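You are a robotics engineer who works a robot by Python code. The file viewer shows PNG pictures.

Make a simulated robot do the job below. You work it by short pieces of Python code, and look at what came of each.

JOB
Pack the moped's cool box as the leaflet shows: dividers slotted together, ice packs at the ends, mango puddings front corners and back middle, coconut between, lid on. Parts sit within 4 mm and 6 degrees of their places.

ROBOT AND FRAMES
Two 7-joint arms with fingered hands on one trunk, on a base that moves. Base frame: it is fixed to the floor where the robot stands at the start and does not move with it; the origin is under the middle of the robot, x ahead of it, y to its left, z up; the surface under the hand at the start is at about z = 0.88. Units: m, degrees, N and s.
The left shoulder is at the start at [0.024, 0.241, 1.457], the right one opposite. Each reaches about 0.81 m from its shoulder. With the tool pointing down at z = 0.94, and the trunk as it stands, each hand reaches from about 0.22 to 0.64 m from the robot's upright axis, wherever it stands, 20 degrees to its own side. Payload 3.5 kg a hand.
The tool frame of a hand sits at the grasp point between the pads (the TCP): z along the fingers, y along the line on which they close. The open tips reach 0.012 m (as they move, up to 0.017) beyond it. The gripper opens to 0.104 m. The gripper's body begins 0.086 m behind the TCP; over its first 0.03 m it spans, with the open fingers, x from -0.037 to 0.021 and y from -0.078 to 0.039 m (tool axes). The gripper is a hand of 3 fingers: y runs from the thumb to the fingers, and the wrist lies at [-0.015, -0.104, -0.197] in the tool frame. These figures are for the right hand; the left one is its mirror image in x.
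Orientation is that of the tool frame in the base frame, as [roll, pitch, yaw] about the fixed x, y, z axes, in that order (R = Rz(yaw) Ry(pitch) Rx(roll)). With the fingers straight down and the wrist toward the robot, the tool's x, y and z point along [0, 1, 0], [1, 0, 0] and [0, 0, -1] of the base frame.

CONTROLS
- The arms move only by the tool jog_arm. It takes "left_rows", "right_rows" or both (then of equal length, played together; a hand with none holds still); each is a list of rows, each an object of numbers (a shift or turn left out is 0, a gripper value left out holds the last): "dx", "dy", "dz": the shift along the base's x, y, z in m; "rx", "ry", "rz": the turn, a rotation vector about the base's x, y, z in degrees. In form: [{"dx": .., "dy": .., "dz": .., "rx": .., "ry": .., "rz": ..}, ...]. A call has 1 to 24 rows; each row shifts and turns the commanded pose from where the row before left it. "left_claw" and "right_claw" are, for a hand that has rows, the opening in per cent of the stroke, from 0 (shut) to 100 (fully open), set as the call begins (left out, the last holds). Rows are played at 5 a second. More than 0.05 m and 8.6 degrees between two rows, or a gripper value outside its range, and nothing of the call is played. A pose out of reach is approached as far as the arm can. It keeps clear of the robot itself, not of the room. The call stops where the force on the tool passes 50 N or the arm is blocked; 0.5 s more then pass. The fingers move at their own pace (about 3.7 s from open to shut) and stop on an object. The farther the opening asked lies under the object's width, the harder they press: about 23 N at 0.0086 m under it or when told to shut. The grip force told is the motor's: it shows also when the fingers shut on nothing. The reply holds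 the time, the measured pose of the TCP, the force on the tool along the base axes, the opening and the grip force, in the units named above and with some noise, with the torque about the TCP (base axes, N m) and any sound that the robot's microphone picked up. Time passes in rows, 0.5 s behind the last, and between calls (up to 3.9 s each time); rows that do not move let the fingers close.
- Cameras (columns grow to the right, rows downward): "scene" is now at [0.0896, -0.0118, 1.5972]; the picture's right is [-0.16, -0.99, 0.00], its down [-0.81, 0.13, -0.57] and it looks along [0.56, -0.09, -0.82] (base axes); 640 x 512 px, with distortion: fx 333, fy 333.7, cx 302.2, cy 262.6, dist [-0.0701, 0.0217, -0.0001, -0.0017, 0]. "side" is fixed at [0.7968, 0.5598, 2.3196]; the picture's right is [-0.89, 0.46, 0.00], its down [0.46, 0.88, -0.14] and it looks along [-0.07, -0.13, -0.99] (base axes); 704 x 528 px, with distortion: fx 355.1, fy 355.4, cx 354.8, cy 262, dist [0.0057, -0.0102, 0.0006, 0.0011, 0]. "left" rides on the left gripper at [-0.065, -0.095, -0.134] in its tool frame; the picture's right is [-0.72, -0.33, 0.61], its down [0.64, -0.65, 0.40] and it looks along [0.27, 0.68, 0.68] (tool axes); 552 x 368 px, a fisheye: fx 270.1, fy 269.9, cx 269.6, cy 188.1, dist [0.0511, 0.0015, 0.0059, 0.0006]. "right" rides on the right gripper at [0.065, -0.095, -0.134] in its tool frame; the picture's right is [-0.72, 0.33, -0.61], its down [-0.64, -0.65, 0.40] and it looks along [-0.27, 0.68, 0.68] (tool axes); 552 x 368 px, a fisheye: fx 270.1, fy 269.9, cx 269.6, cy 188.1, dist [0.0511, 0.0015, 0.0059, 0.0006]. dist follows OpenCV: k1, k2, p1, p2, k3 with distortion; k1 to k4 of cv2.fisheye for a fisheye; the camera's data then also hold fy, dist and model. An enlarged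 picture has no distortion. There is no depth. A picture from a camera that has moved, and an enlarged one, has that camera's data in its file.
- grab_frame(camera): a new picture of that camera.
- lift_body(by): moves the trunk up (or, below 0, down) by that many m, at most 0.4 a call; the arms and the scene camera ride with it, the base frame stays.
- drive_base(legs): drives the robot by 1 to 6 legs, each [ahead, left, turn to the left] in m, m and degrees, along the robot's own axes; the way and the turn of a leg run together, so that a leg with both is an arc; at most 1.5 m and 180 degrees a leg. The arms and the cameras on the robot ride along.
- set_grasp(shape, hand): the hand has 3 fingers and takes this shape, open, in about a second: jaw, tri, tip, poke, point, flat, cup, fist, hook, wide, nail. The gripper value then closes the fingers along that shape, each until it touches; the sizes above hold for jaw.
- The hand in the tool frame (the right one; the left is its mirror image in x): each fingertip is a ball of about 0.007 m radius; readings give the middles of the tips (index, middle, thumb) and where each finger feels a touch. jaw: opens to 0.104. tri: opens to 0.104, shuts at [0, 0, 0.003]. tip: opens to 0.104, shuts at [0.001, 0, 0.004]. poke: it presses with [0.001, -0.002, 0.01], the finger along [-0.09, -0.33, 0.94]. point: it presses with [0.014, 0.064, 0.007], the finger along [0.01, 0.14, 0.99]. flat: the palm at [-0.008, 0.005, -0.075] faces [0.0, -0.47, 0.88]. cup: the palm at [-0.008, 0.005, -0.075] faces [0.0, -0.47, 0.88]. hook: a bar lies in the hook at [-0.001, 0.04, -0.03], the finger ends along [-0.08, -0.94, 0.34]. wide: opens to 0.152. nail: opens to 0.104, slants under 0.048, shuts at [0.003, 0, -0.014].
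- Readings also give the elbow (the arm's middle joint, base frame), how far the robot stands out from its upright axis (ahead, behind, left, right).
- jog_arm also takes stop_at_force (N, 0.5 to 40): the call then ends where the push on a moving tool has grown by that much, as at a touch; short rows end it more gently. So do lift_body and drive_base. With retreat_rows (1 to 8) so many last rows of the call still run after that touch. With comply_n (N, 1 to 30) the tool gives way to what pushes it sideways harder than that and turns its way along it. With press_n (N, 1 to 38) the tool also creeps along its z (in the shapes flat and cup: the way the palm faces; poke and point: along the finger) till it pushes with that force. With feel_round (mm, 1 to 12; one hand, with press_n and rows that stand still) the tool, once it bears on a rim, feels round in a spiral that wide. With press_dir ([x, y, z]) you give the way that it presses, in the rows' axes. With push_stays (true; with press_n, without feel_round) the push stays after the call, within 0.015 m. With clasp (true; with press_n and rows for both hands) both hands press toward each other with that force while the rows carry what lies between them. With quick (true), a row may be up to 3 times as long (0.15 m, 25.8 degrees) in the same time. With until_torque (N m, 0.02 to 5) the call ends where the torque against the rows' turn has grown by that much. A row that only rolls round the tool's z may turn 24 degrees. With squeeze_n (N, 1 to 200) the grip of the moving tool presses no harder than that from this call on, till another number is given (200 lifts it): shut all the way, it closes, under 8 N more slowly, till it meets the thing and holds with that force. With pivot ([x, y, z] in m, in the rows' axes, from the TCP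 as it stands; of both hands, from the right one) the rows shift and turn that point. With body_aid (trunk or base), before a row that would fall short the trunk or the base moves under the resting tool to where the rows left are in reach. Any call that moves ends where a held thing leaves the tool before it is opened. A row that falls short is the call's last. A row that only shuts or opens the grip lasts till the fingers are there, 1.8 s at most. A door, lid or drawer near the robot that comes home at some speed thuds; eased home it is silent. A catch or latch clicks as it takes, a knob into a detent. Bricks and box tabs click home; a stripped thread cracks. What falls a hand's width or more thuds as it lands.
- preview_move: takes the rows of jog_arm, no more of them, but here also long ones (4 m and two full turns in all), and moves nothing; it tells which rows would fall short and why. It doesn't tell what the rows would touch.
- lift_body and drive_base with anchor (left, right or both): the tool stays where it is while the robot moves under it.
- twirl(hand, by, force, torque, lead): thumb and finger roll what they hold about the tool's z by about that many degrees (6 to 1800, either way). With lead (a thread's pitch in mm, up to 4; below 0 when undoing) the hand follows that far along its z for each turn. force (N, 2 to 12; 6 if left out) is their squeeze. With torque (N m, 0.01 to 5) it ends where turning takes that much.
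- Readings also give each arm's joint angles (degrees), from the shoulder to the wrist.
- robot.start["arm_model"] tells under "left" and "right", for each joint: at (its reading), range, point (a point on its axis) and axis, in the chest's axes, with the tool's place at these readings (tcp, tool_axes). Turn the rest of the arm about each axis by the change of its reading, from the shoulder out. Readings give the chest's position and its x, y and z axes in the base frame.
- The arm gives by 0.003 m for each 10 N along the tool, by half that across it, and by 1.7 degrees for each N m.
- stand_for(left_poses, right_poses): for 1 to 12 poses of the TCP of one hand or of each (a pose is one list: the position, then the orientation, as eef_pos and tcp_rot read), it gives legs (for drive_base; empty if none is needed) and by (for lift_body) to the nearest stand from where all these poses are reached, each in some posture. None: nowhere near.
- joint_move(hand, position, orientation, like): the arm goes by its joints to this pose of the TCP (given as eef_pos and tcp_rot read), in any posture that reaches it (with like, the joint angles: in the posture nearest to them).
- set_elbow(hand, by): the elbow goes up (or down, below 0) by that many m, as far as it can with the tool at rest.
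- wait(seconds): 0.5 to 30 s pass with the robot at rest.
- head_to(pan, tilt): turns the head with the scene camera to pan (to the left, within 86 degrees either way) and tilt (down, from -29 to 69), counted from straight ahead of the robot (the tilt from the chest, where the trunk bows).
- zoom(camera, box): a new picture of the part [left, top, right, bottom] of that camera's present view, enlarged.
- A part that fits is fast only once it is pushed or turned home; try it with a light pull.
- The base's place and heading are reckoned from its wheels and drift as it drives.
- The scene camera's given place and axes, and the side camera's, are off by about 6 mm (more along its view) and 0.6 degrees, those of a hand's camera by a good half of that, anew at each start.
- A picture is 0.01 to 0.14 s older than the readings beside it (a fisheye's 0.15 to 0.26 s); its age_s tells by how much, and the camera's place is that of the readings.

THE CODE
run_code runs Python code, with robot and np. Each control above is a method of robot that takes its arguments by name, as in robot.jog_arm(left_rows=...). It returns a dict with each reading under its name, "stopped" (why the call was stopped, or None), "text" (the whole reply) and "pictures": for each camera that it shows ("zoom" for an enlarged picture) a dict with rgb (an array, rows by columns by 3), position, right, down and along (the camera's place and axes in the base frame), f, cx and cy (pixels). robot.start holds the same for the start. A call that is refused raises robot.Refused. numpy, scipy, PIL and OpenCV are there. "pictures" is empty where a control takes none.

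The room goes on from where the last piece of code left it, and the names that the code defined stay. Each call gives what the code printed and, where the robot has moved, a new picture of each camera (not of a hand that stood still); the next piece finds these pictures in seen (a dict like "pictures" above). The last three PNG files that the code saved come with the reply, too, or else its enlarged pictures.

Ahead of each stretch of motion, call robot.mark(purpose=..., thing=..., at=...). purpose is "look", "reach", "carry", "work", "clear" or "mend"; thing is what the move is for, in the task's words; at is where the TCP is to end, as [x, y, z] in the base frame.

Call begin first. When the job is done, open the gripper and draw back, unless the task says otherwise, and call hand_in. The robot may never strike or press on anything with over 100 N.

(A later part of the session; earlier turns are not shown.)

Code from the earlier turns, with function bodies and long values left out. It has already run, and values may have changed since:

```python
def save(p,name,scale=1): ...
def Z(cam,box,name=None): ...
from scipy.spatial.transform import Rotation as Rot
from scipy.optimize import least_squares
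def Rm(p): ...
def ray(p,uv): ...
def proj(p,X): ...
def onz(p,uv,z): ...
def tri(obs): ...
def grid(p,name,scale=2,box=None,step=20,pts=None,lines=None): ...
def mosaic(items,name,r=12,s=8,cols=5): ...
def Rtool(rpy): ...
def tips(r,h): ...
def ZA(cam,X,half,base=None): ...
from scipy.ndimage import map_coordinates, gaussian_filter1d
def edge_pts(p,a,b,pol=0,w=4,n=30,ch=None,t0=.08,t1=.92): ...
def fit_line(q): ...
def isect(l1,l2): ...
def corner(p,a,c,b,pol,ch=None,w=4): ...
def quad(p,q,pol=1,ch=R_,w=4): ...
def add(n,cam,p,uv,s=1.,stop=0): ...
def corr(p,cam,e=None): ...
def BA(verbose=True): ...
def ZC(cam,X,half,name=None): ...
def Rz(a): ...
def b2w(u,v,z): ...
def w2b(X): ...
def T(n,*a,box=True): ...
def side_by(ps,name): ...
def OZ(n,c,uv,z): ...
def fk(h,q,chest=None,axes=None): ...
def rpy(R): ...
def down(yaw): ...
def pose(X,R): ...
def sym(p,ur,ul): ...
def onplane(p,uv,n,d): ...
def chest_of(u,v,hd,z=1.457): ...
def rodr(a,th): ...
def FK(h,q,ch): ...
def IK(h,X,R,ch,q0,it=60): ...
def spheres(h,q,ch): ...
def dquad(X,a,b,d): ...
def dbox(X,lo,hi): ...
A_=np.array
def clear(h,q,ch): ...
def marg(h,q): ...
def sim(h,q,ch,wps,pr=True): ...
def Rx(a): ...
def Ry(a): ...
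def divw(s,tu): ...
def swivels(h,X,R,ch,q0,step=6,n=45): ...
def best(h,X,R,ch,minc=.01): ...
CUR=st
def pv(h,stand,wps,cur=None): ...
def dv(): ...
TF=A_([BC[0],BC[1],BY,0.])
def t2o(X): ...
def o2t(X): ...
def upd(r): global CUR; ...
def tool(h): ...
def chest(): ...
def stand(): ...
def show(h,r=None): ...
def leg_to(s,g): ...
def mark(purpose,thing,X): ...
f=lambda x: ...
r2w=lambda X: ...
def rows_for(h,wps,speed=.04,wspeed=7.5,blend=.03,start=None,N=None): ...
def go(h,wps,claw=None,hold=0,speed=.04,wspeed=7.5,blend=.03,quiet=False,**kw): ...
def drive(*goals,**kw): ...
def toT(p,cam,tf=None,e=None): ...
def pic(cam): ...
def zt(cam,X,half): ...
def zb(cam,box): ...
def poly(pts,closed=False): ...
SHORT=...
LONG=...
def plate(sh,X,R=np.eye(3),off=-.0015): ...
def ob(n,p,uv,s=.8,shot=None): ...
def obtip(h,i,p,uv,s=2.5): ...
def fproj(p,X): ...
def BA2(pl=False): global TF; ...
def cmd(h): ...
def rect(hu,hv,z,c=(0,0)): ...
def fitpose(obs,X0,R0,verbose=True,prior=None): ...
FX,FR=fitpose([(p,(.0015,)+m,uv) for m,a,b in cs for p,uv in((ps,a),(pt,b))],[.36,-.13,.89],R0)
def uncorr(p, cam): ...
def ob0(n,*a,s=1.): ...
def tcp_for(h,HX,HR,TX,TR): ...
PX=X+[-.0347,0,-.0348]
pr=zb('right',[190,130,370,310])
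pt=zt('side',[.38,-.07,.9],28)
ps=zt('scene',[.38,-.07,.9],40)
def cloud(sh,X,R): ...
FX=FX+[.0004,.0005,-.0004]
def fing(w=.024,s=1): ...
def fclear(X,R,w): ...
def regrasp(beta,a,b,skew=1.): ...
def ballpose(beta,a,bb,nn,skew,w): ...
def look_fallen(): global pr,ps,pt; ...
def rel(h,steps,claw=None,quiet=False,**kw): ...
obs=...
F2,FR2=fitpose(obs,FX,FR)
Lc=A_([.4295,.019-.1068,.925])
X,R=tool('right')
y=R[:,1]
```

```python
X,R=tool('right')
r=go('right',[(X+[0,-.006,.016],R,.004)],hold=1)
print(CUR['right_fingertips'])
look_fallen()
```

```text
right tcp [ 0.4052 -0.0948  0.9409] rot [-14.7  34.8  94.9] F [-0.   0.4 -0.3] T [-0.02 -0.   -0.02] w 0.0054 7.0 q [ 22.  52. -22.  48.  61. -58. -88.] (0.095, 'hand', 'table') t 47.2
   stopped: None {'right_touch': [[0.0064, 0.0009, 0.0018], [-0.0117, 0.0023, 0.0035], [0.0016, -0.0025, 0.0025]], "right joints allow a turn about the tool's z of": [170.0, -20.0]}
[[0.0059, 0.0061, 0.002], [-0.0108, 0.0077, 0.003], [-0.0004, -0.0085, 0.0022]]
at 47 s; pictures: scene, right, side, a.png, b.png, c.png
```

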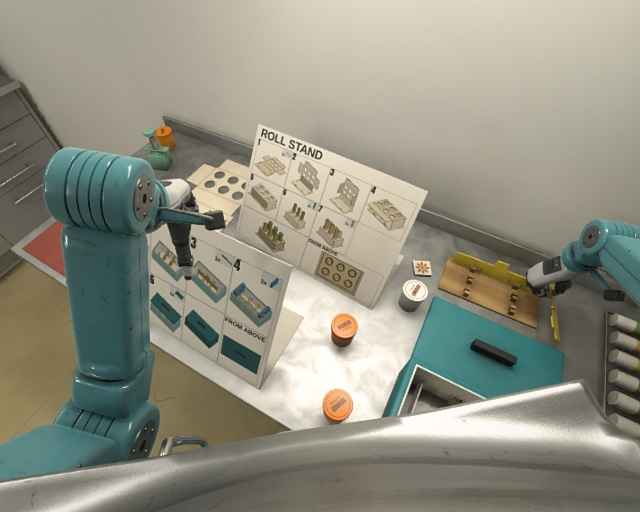

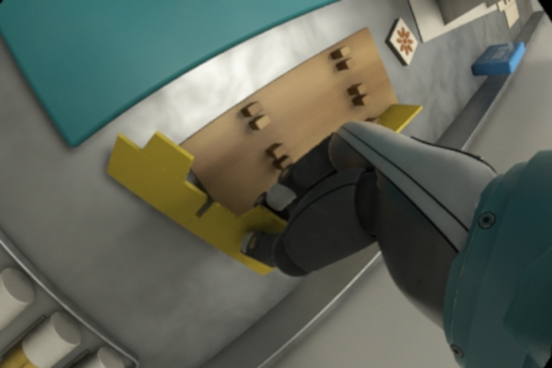

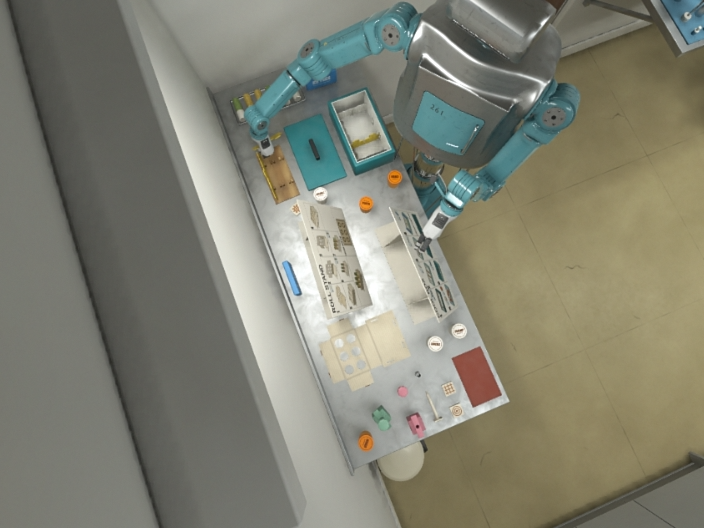

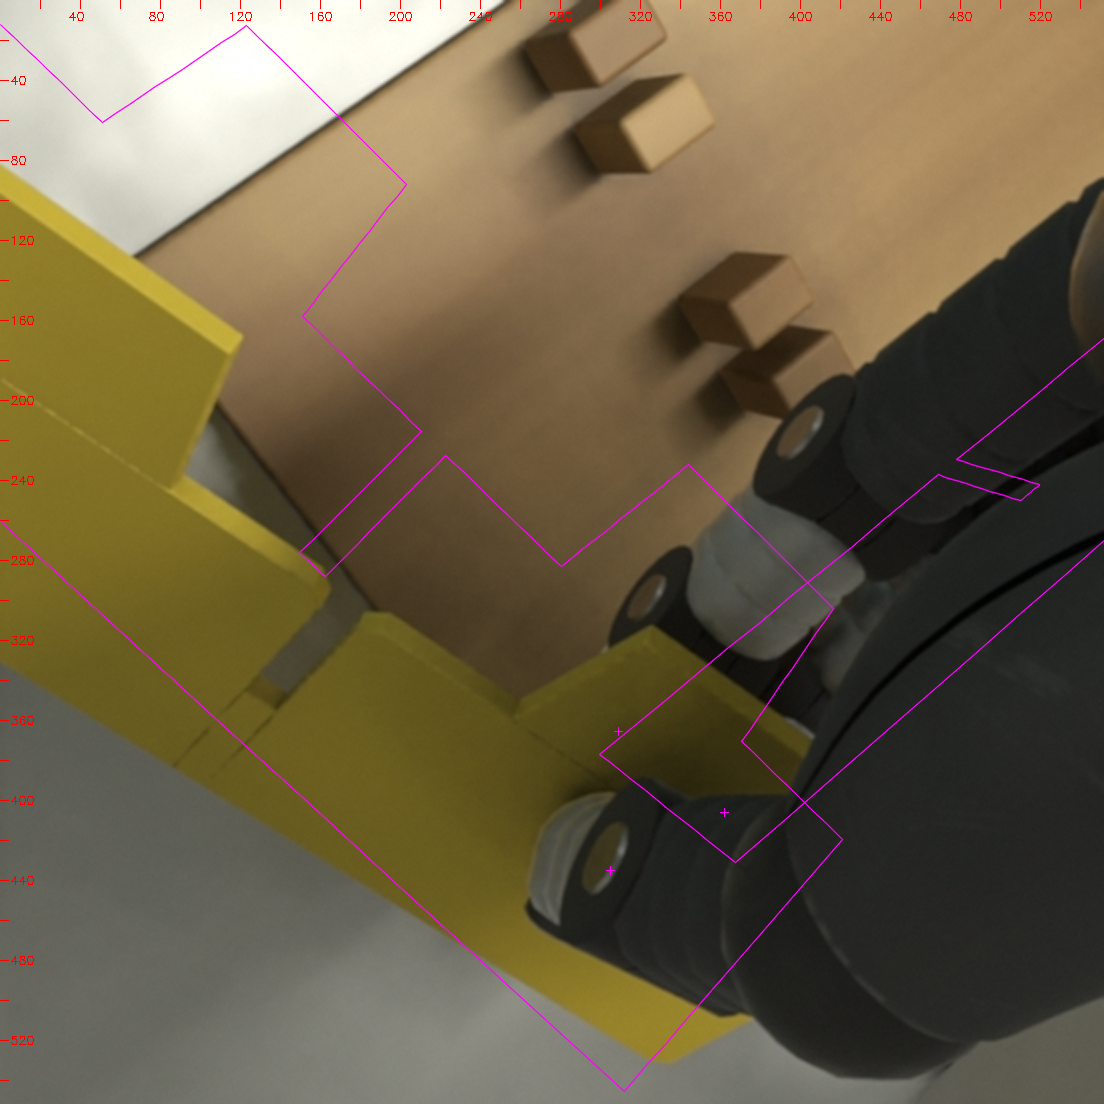

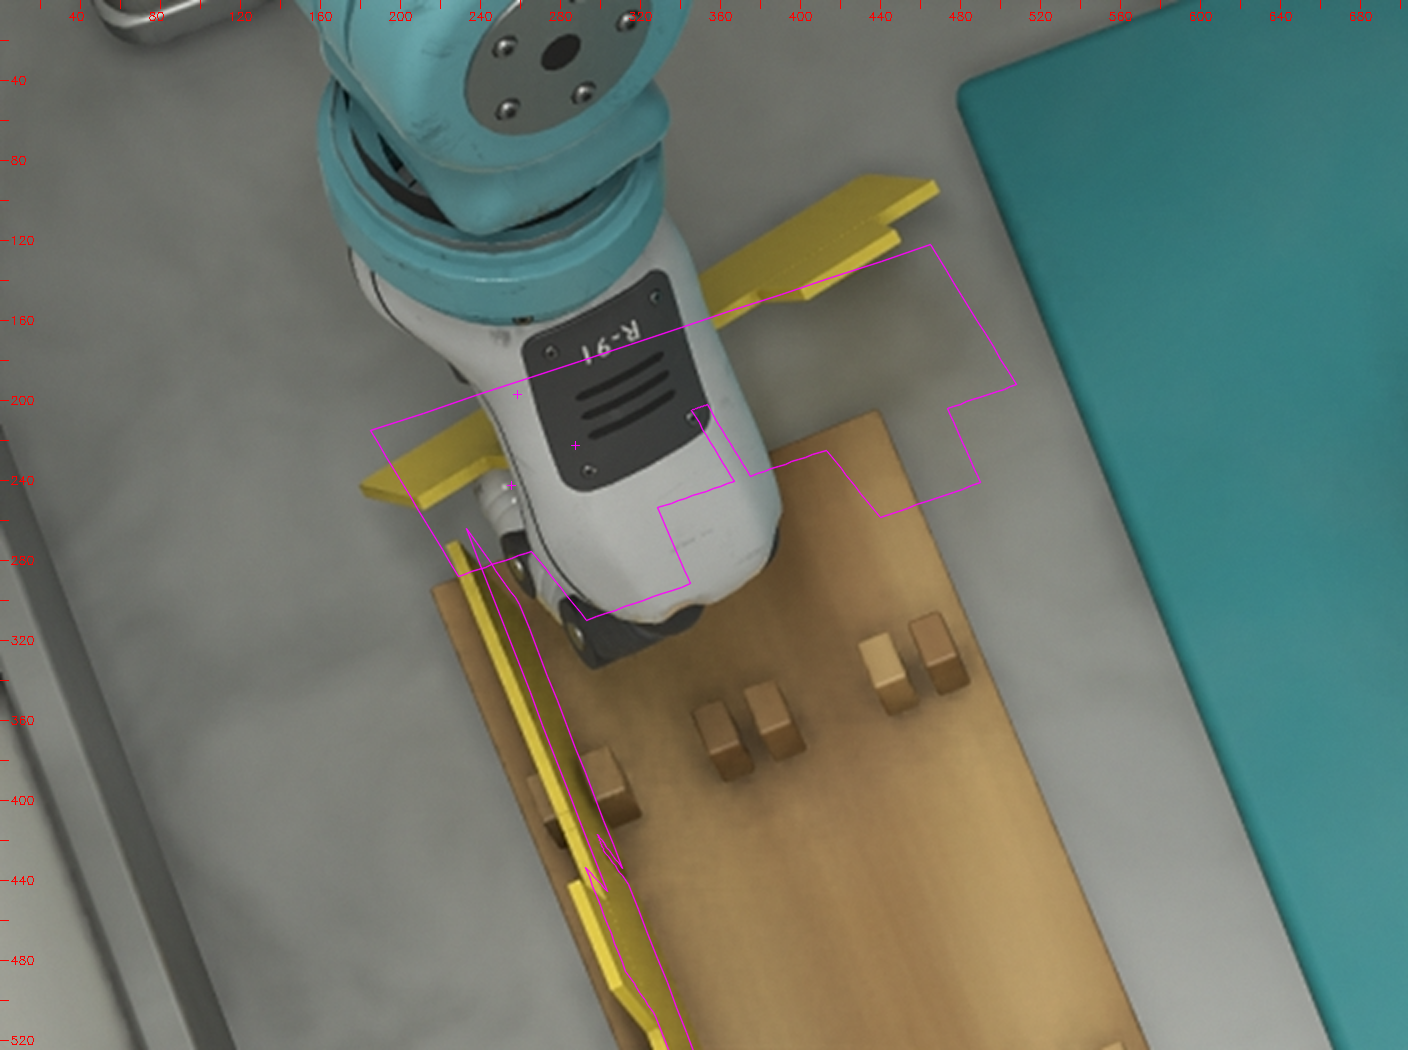

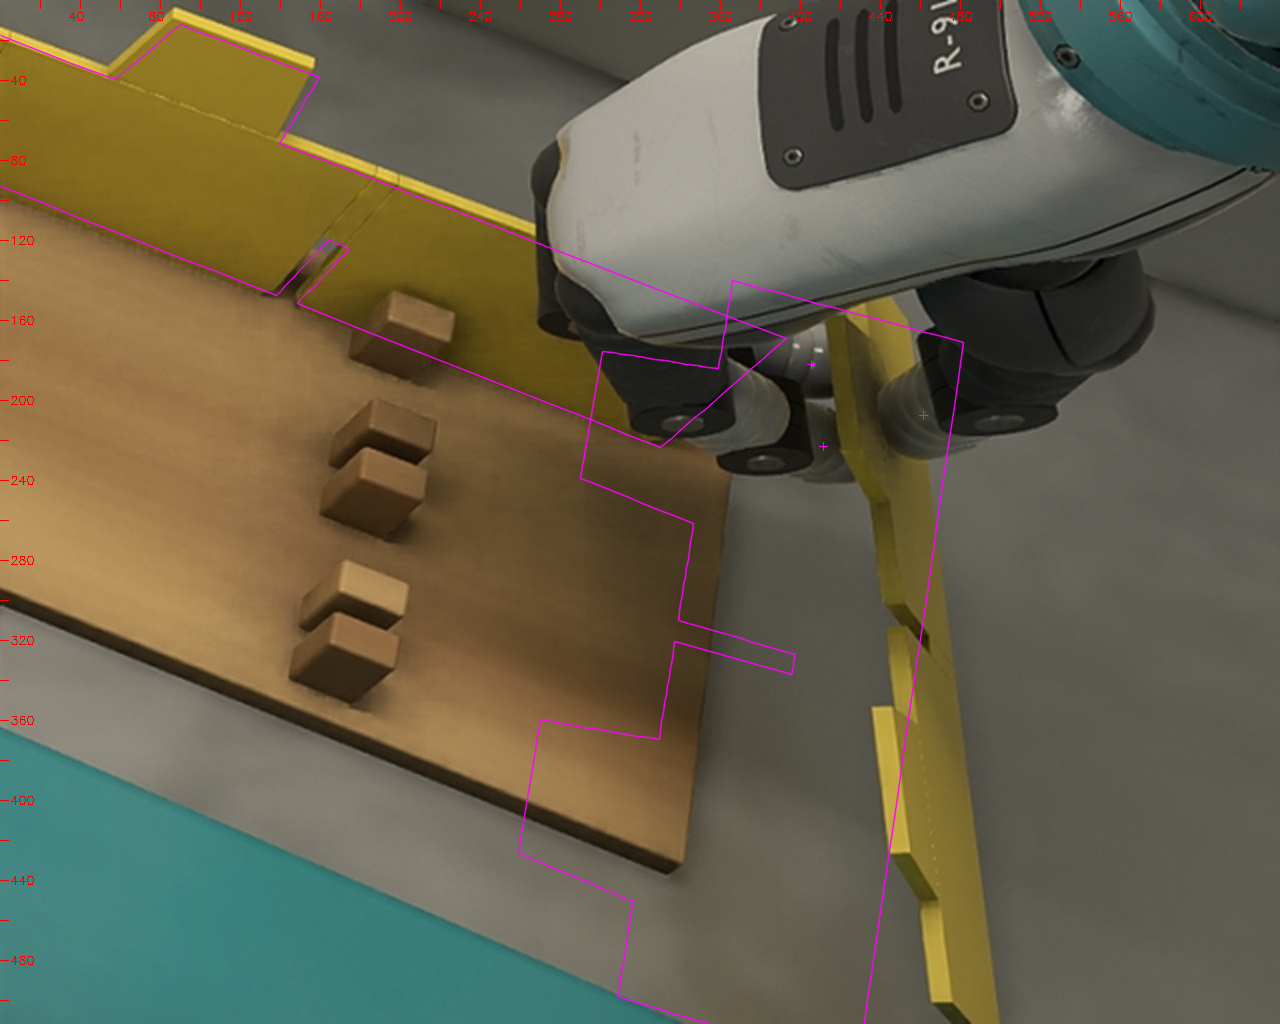

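```python
obs=[(pr,(.0015,-.0238,.06),(114,177)),(pr,(.0015,-.0211,.04),(84.5,245)),(pr,(.0015,.0211,.04),(257,360)),(pr,(.0015,.0238,.06),(320,322)),(pr,(.0015,.002,0),(103,392)),(pr,(.0015,-.002,0),(87,383)),(pr,(.0015,.068,0),(328,530)),
(ps,(.0015,.0238,.06),(430,226)),(ps,(.0015,-.0238,.06),(446,353)),(ps,(.0015,-.0494,.06),(455,426.5)),(ps,(.0015,-.07,.04),(475.5,501)),(ps,(.0015,-.0521,.04),(469.5,450)),
(pt,(.0015,.07,.04),(209,249)),(pt,(.0015,-.07,.04),(466.5,90.5)),(pt,(.0015,-.0238,.06),(400,144.5)),(pt,(.0015,.07,.002),(179.5,243.5))]
F2,FR2=fitpose(obs,F2,FR2)
X,R=tool('right')
for b in CUR['right_fingertips']:print(FR2.T@(X+R@A_(b)-F2))
TX,TR=tcp_for('right',F2,FR2,[0,-.0366,.896],Rz(-90));print(TX,Rot.from_matrix(TR@down(90).T).as_euler('xyz',degrees=True))
INH=(R.T@(F2-X),R.T@FR2)
s=stand()
for z in(1.443,1.47,1.50):
    wps=[('up',X+[0,0,.06],R),('mid',[.2,-.06,1.05],TR),('hover',TX+[0,0,.102],TR),('in',TX,TR),('out',TX+[0,0,.09],TR),('L',[.43,.02,.98],down(0)),('L',[.43,.02,.921],down(0)),('L',[.43,.02,1.],down(0)),('L',[0,0,1.033],down(0)),('L',[0,0,.931],down(0))]
    print(z,pv('right',(s[0],s[1],s[2],z),wps)[:300])
```

```text
pose [ 0.3845 -0.1301  0.905 ] res [-0.5 -0.3 -1.7 -0.2  2.9  1.2  5.5  1.5 -0.4  0.4  0.5  0.4 -1.3 -2.2 -1.1 -1.3 -0.6  1.9 -0.4  1.1 -0.8  0.1 -1.4 -0.3  0.6 -1.  -2.  -1.6 -0.2
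 -2.7  0.  -0.2]
[-0.007   0.0327  0.0378]
[-0.0076  0.0494  0.0357]
[0.0079 0.0379 0.0356]
[ 0.0383 -0.0362  0.9347] [ 5.6364  4.3155 -3.8187]
1.443 right hand would fall short: row 9 (row 9: joint 4 at its end (1 is at the shoulder); short by 0.084 m and 0.0 degrees; another posture of the arm reaches the last pose; with body_aid the robot looks for a place from which the rows are in reach)
1.47 every row is in reach
1.5 every row is in reach
at 47 s; pictures: scene, side
```

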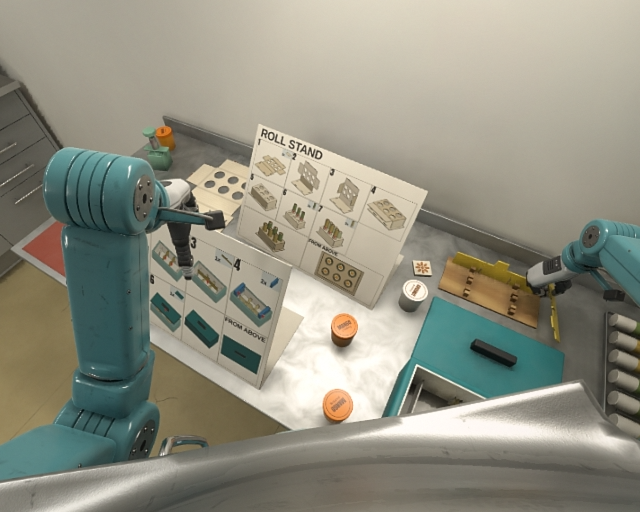

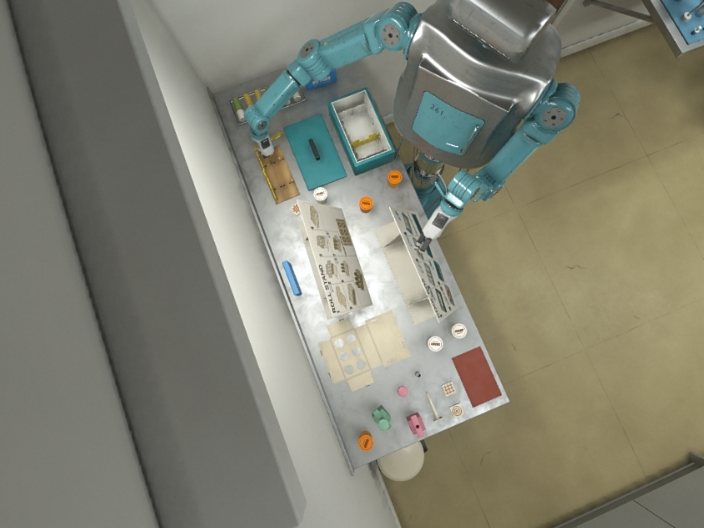

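```python
mark('carry','recovered short divider',TX)
r=upd(robot.lift_body(by=.045));show('right',r)
X,R=tool('right')
if not r['stopped'] and CUR['right_finger_force']>4:
    r=go('right',[([.24,-.065,1.04],Rot.from_matrix(A_([TR,TR,TR,R])).mean().as_matrix()),([.12,-.048,1.042],TR),(TX+[0,0,.101],TR)],speed=.03,wspeed=6)
print(o2t(CUR['right_elbow']))
def look_div(sh=SHORT,o=1,c=[0,-.03,.99],half=36):
    global pr,pt,PX,PR
    X,R=tool('right');PX=X+R@INH[0];PR=R@INH[1]
    pr=zb('right',[70,90,348,368]);grid(pr,'a.png',2,lines=rect(.0745,.1386,.984)+plate(sh,PX,PR,.0015*o))
    pt=zt('side',c,half);grid(pt,'b.png',2,lines=rect(.0745,.1386,.984)+plate(sh,PX,PR,-.0015*o))
    print('pred',PX,Rot.from_matrix(PR).as_euler('xyz',degrees=True))
look_div()
```

```text
right tcp [ 0.4044 -0.0948  0.9846] rot [-14.7  34.8  95. ] F [ 0.2 -0.2 -0.2] T [-0.    0.02  0.01] w 0.0053 6.7 q [ 21.  49. -16.  47.  56. -60. -90.] (0.113, 'hand', 'back') t 48.4
   stopped: None {'right_touch': [[0.0062, 0.0016, 0.0021], [-0.0113, 0.0015, 0.0032], [0.0015, -0.002, 0.0019]]}
right tcp [ 0.0397 -0.0368  1.0372] rot [ 4.3 -5.6 85.8] F [-0.6  0.  -0.5] T [0.05 0.   0.04] w 0.0053 7.4 q [-56.  22.  35. 117.  87. -67. -81.] (0.097, 'hand', 'box') t 51.6
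   stopped: None {'right_touch': [[0.0061, 0.0007, 0.0015], [-0.0122, 0.0014, 0.0037], [0.0011, -0.002, 0.0015]], "right joints allow a turn about the tool's z of": [60.0, -190.0]}
[-0.1916 -0.2269  1.3134]
pred [ 0.0014 -0.0373  0.9985] [  0.013   -0.0373 -89.9627]
at 52 s; pictures: scene, right, left, side, a.png, b.png
```

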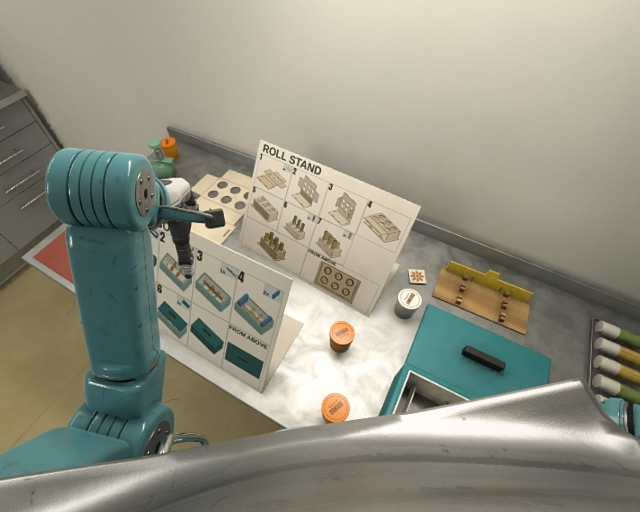

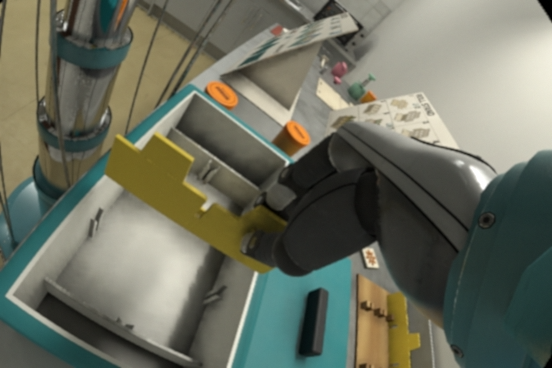

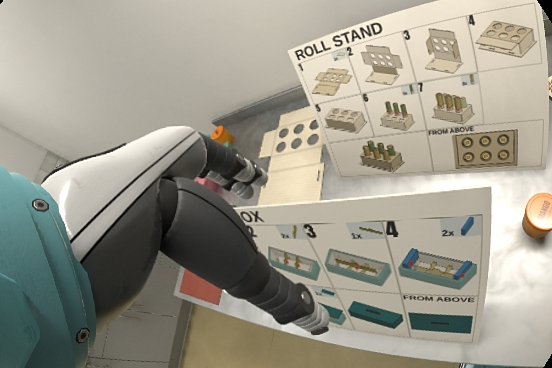

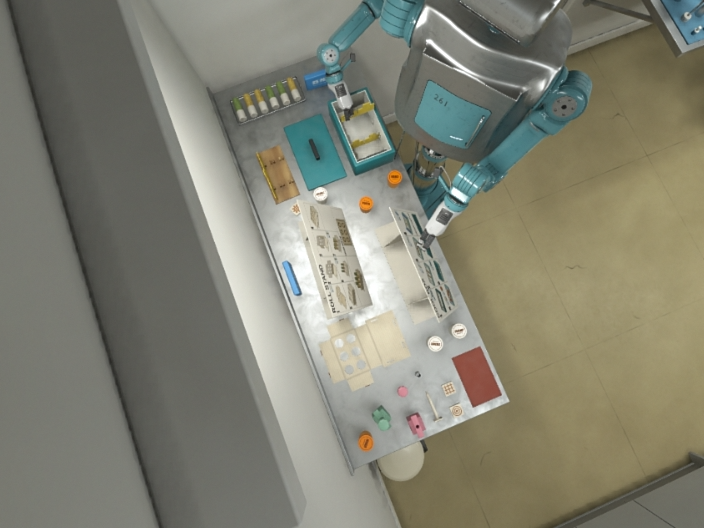

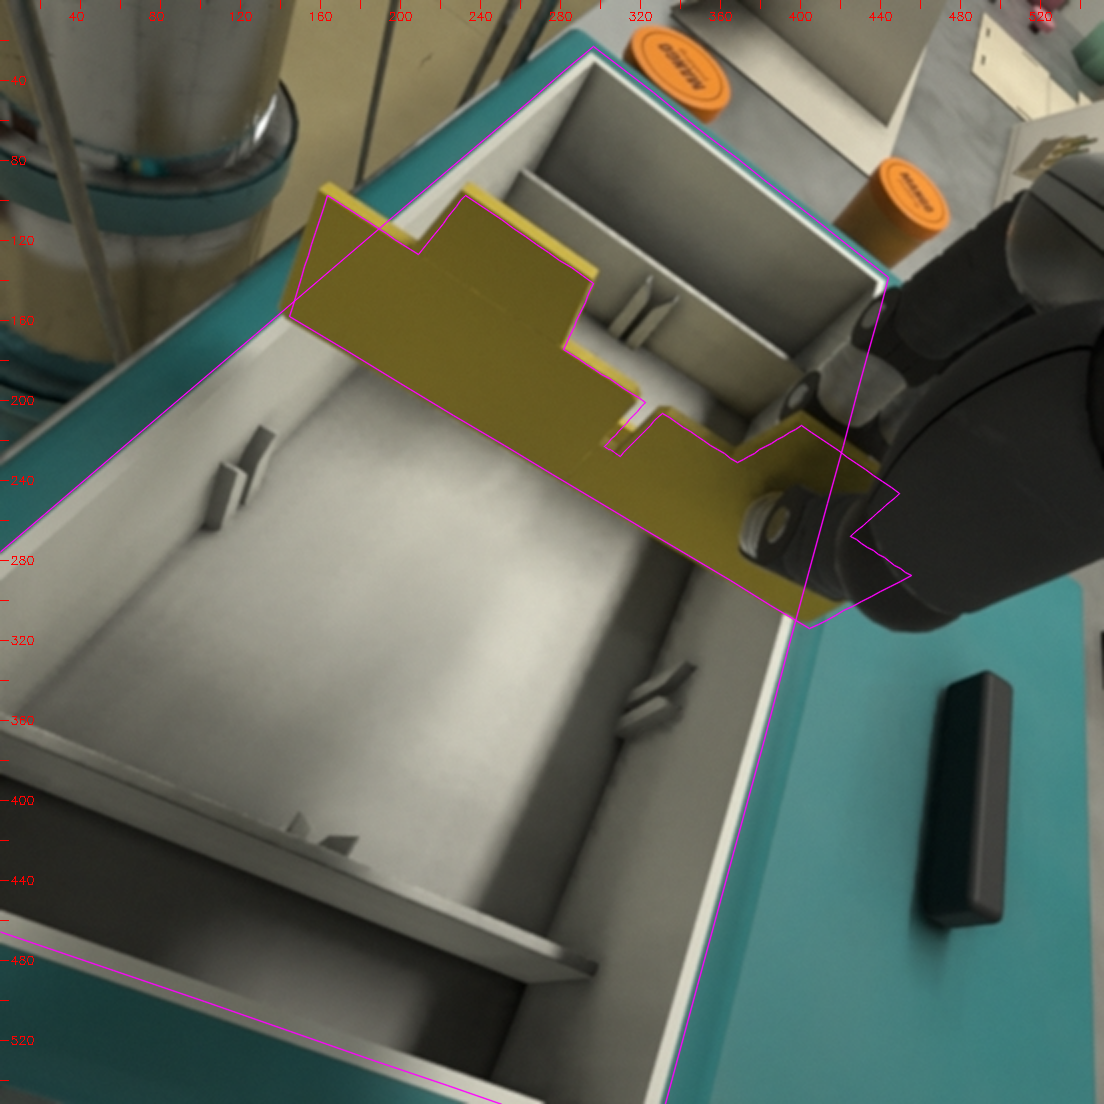

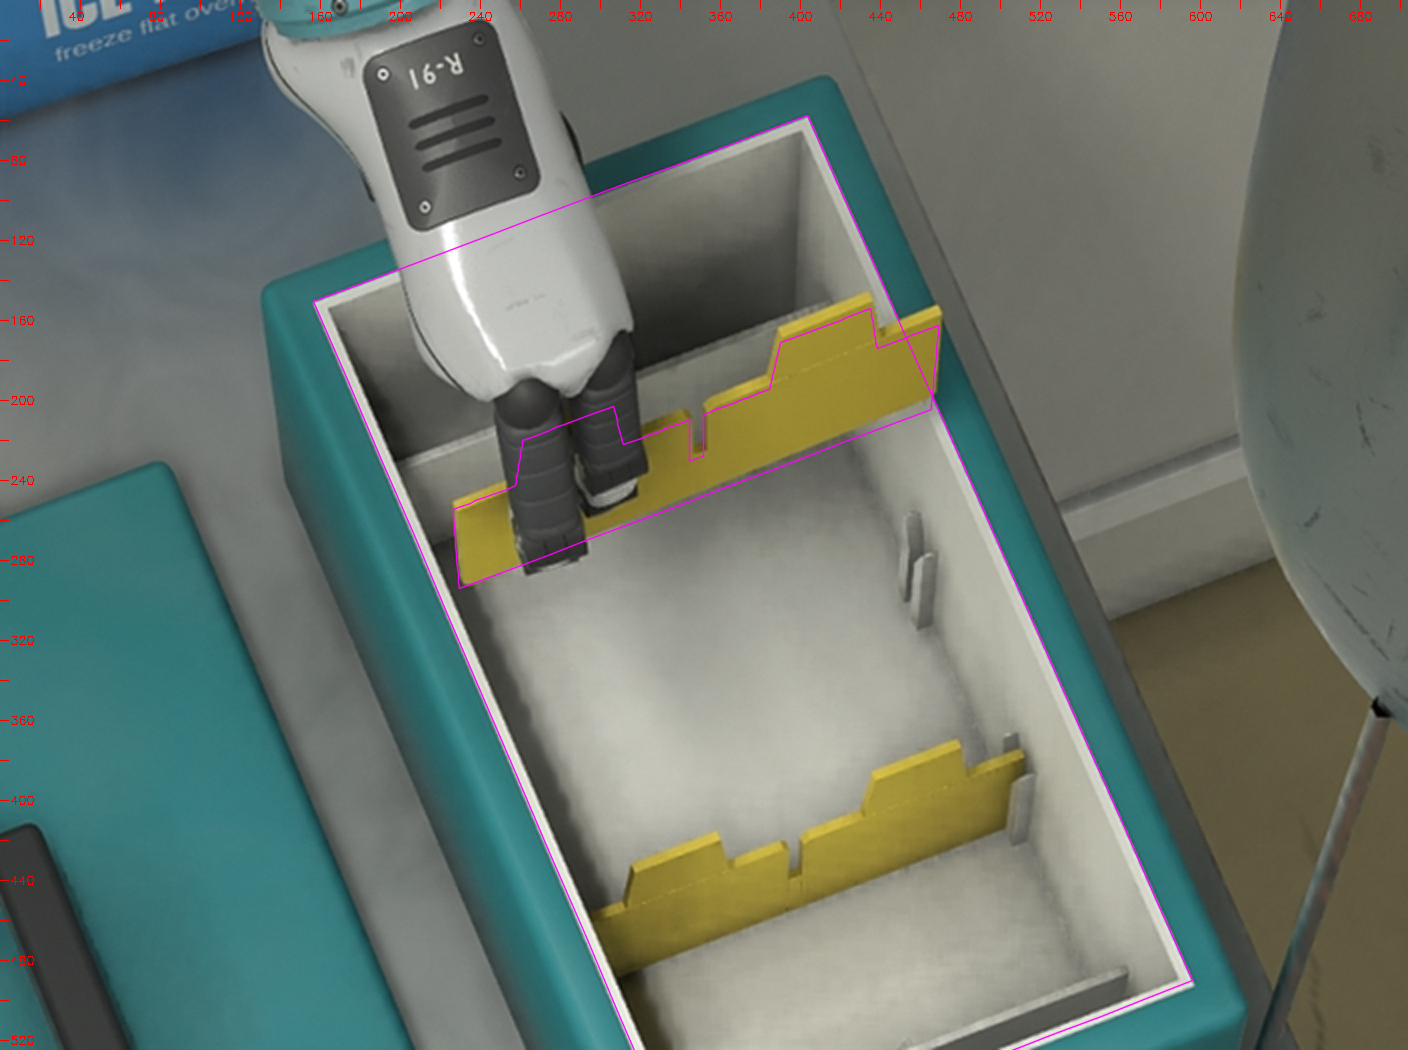

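```python
RIMZ=.9835
def moved(p,x):
    q=dict(p);D=Rot.from_rotvec(x[3:]).as_matrix();q['position']=p['position']+x[:3]
    for k in('right','down','along'):q[k]=D@p[k]
    return q
def rim_meas(p,w):
    im=p['rgb'].astype(float);H,Wd=im.shape[:2];teal=(im[...,1]-im[...,0])/(im[...,1]+im[...,0]+20);M=[]
    for a_,b_ in rect(.0747,.1388,RIMZ):
        d=(b_-a_)/np.linalg.norm(b_-a_);mid=(a_+b_)/2;out=np.r_[mid[:2]/np.linalg.norm(mid[:2]),0]
        for t in np.linspace(.03,.97,40):
            Y=a_+(b_-a_)*t
            if (Y-p['position'])@p['along']<.02:continue
            u=fproj(p,Y);tt=fproj(p,Y+d*.001)-u;tt/=np.linalg.norm(tt);nn=A_([-tt[1],tt[0]]);o_=(fproj(p,Y+out*.001)-u)@nn;nn*=np.sign(o_)
            if not(w<u[0]<Wd-w and w<u[1]<H-w):continue
            ss=np.arange(-w,w+.01,.25);co=[u[1]+ss*nn[1],u[0]+ss*nn[0]]
            tl=map_coordinates(teal,co,order=1);rd=map_coordinates(im[...,0],co,order=1);bl=map_coordinates(im[...,2],co,order=1)
            g=-gaussian_filter1d(rd,2.5,order=1,mode='nearest');ok=np.zeros(len(ss),bool);ok[10:-10]=(tl[20:]>.15)&(np.abs(tl[:-20])<.08)&(bl[:-20]>.7*rd[:-20])&(rd[:-20]>90)
            if not ok.any():continue
            i=int(np.argmax(g*ok))
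            if g[i]>1.5:M.append((Y,u+ss[i]*nn,nn))
    return M
def reg(p,w=14,st_=.003,sr=.002):
    x=np.zeros(6)
    for ww in(w,7):
        M=rim_meas(moved(p,x),ww)
        f=lambda x:np.r_[[(fproj(moved(p,x),Y)-u)@nn/1.5 for Y,u,nn in M],x[:3]/st_,x[3:]/sr]
        s=least_squares(f,x,x_scale=.001,loss='soft_l1',f_scale=.7);x=s.x
    print('reg',p['cam'],len(M),'shift mm',(x[:3]*1000).round(1),'rot',np.degrees(x[3:]).round(2),'rms px',(1.5*np.sqrt(np.median(s.fun[:-6]**2))).round(2))
    return moved(p,x)
pr2=reg(pr);pt2=reg(pt,st_=.001,sr=.0005)
obs=[(pr2,(.0015,-.07,.04),(160,97.5)),(pr2,(.0015,-.0494,.06),(230,97)),(pr2,(.0015,-.0238,.06),(296,141.5)),(pr2,(.0015,-.07,.002),(140,154)),(pr2,(.0015,.068,0),(399,310.5)),(pr2,(.0015,.0238,.06),(399,211)),(pr2,(.0015,-.0211,.04),(281,173)),
(pt2,(-.0015,-.07,.04),(470.5,157.5)),(pt2,(-.0015,.07,.04),(228,254.5)),(pt2,(-.0015,.069,.001),(232,291.5)),(pt2,(-.0015,-.069,.001),(465,198)),(pt2,(-.0015,-.0494,.06),(436,151)),(pt2,(-.0015,-.0238,.06),(390,168.5))]
HX,HR=fitpose(obs,PX,PR);print(Rot.from_matrix(HR@Rz(90)).as_euler('xyz',degrees=True))
TX,TR=tcp_for('right',HX,HR,[0,-.0366,.8955],Rz(-90));print(TX,tool('right')[0])
X,R=tool('right');INH=(R.T@(HX-X),R.T@HR)
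```

```text
reg right 101 shift mm [0.2 0.9 1.8] rot [-0.02  0.01  0.12] rms px 0.05
reg side 104 shift mm [-0.4 -1.3 -1.3] rot [0.01 0.01 0.  ] rms px 0.04
pose [ 0.0004 -0.0374  1.0009] res [-0.6 -1.6  0.4 -1.  -0.5 -0.9 -0.   0.9  0.8  1.1  1.1  1.1 -1.1  1.  -0.7  0.2 -0.2  0.5  0.8  0.9 -0.1  1.  -0.4 -0.5  0.8 -0. ]
[-0.4651  0.6244  0.8691]
[ 0.0389 -0.0369  0.9323] [ 0.0397 -0.0368  1.0372]
at 52 s; pictures: none, as the robot has not moved
```

```python
r=go('right',[(TX+[0,0,.096],TR,.004),(TX+[0,0,-.0005],TR,.0051)],stop_at_force=3.5)
look_div(c=[0,-.02,.95])
```

```text
right tcp [ 0.0385 -0.0367  0.931 ] rot [ 3.7 -6.2 85.1] F [-1.2 -1.1  3.4] T [ 0.02  0.02 -0.02] w 0.0053 7.1 q [-44.  19.  26.  94.  86. -62. -97.] (-0.009, 'hand', 'box') t 56.6
   stopped: None {'right_touch': [[0.0058, 0.0014, 0.0016], [-0.0123, 0.0015, 0.0027], [0.0012, -0.0018, 0.0014]], "right joints allow a turn about the tool's z of": [60.0, -250.0]}
pred [-0.0003 -0.0364  0.8942] [  0.022    0.083  -89.8699]
at 57 s; pictures: scene, right, side, a.png, b.png
```

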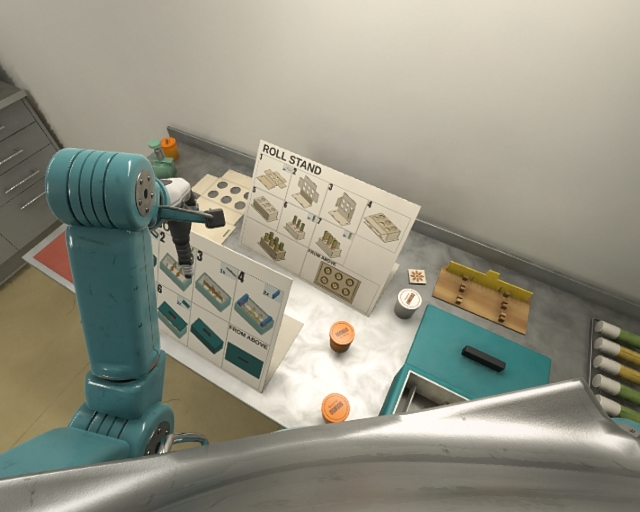

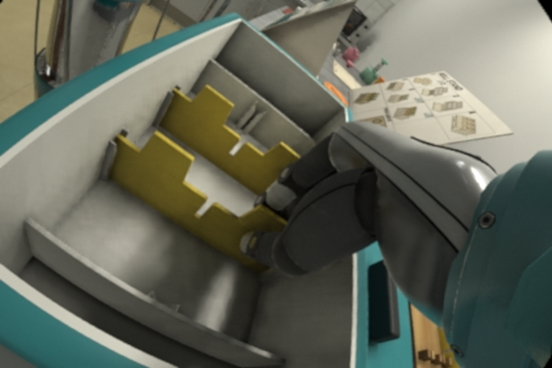

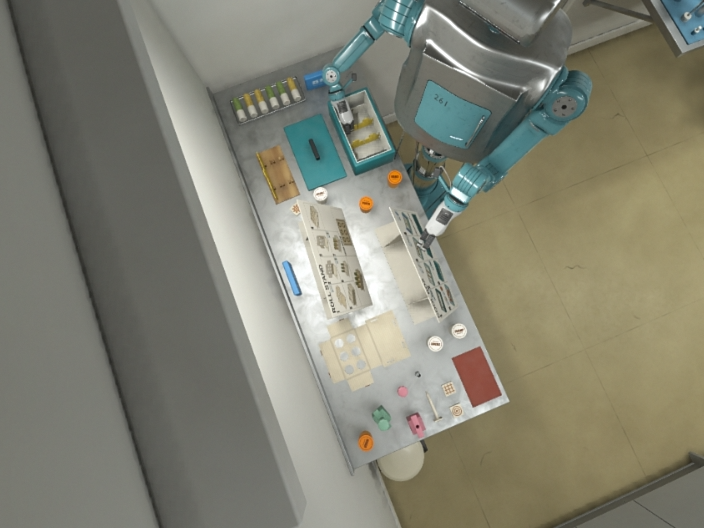

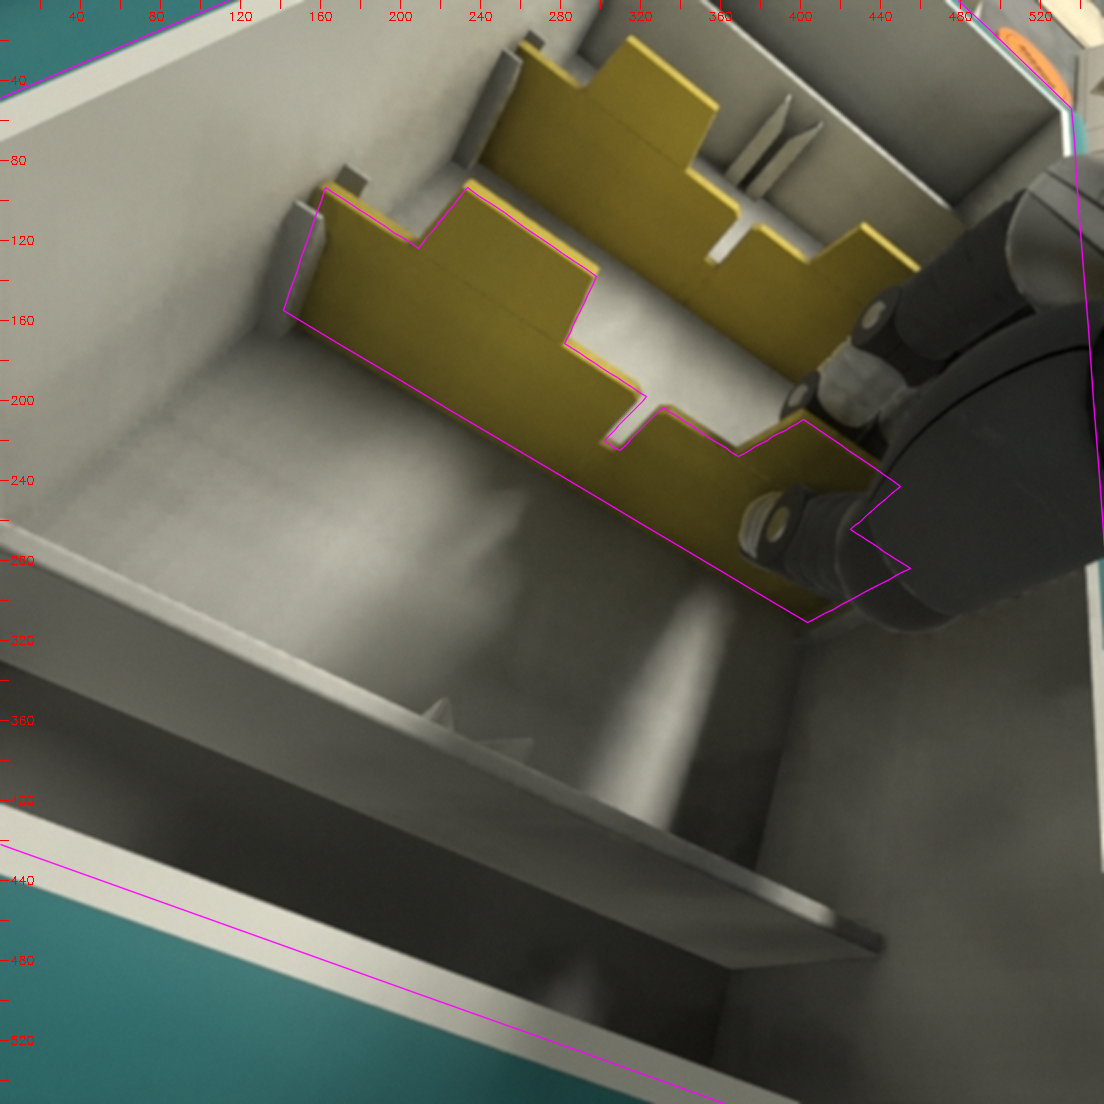

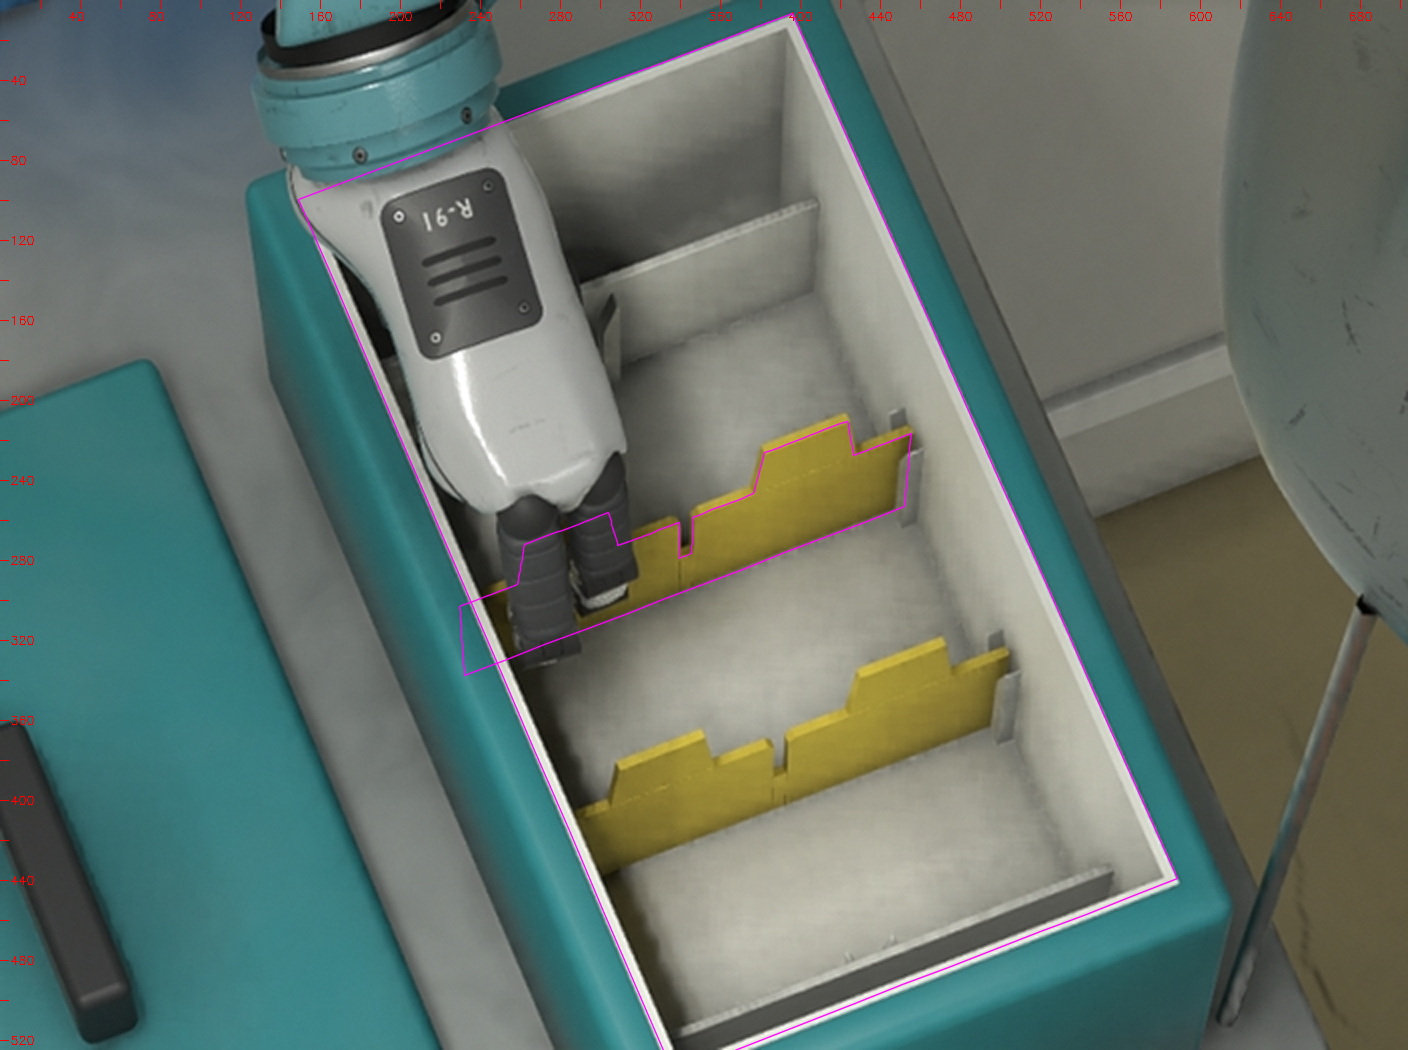

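```python
mark('clear','recovered short divider',[.04,-.037,1.01])
X,R=tool('right')
r=go('right',[(X,R)],claw=15,hold=1,quiet=True)
mark('reach','long divider',[.4305,.021,.923])
wp=[(X+[0,0,.04],R,.018),(X+[0,0,.088],R,.03),([.22,-.01,1.03],down(45)),([.41,.018,1.015],down(2)),([.4305,.021,.972],down(0),.025)]
print(pv('right',stand(),[('',w[0],w[1]) for w in wp]+[('',[.4305,.021,.923],down(0)),('',[.42,.021,1.0],down(0)),('',[0,0,1.035],down(0)),('',[0,0,.932],down(0))]))
r=go('right',wp)
RACK=plate(LONG,[.4295,.020,.886],Ry(2))
pr=zt('right',[.43,0.03,.92],115);grid(pr,'a.png',2,lines=RACK,pts=proj(pr,[o2t(t) for t in tips(CUR,'right')]))
pt=zt('side',[.42,.02,.92],34);grid(pt,'b.png',2,lines=RACK,pts=proj(pt,[o2t(t) for t in tips(CUR,'right')]))
```

```text
every row is in reach
right tcp [0.4313 0.0213 0.9727] rot [-0.1 -0.2  0.2] F [0.1 0.9 0.9] T [ 0.   -0.03 -0.01] w 0.0142 0.1 q [ 18.  20.  25.  58.   4. -46.   8.] (0.054, 'hand', 'back') t 62.2
   stopped: None {"right joints allow a turn about the tool's z of": [60.0, -50.0]}
at 62 s; pictures: scene, right, side, a.png, b.png
```

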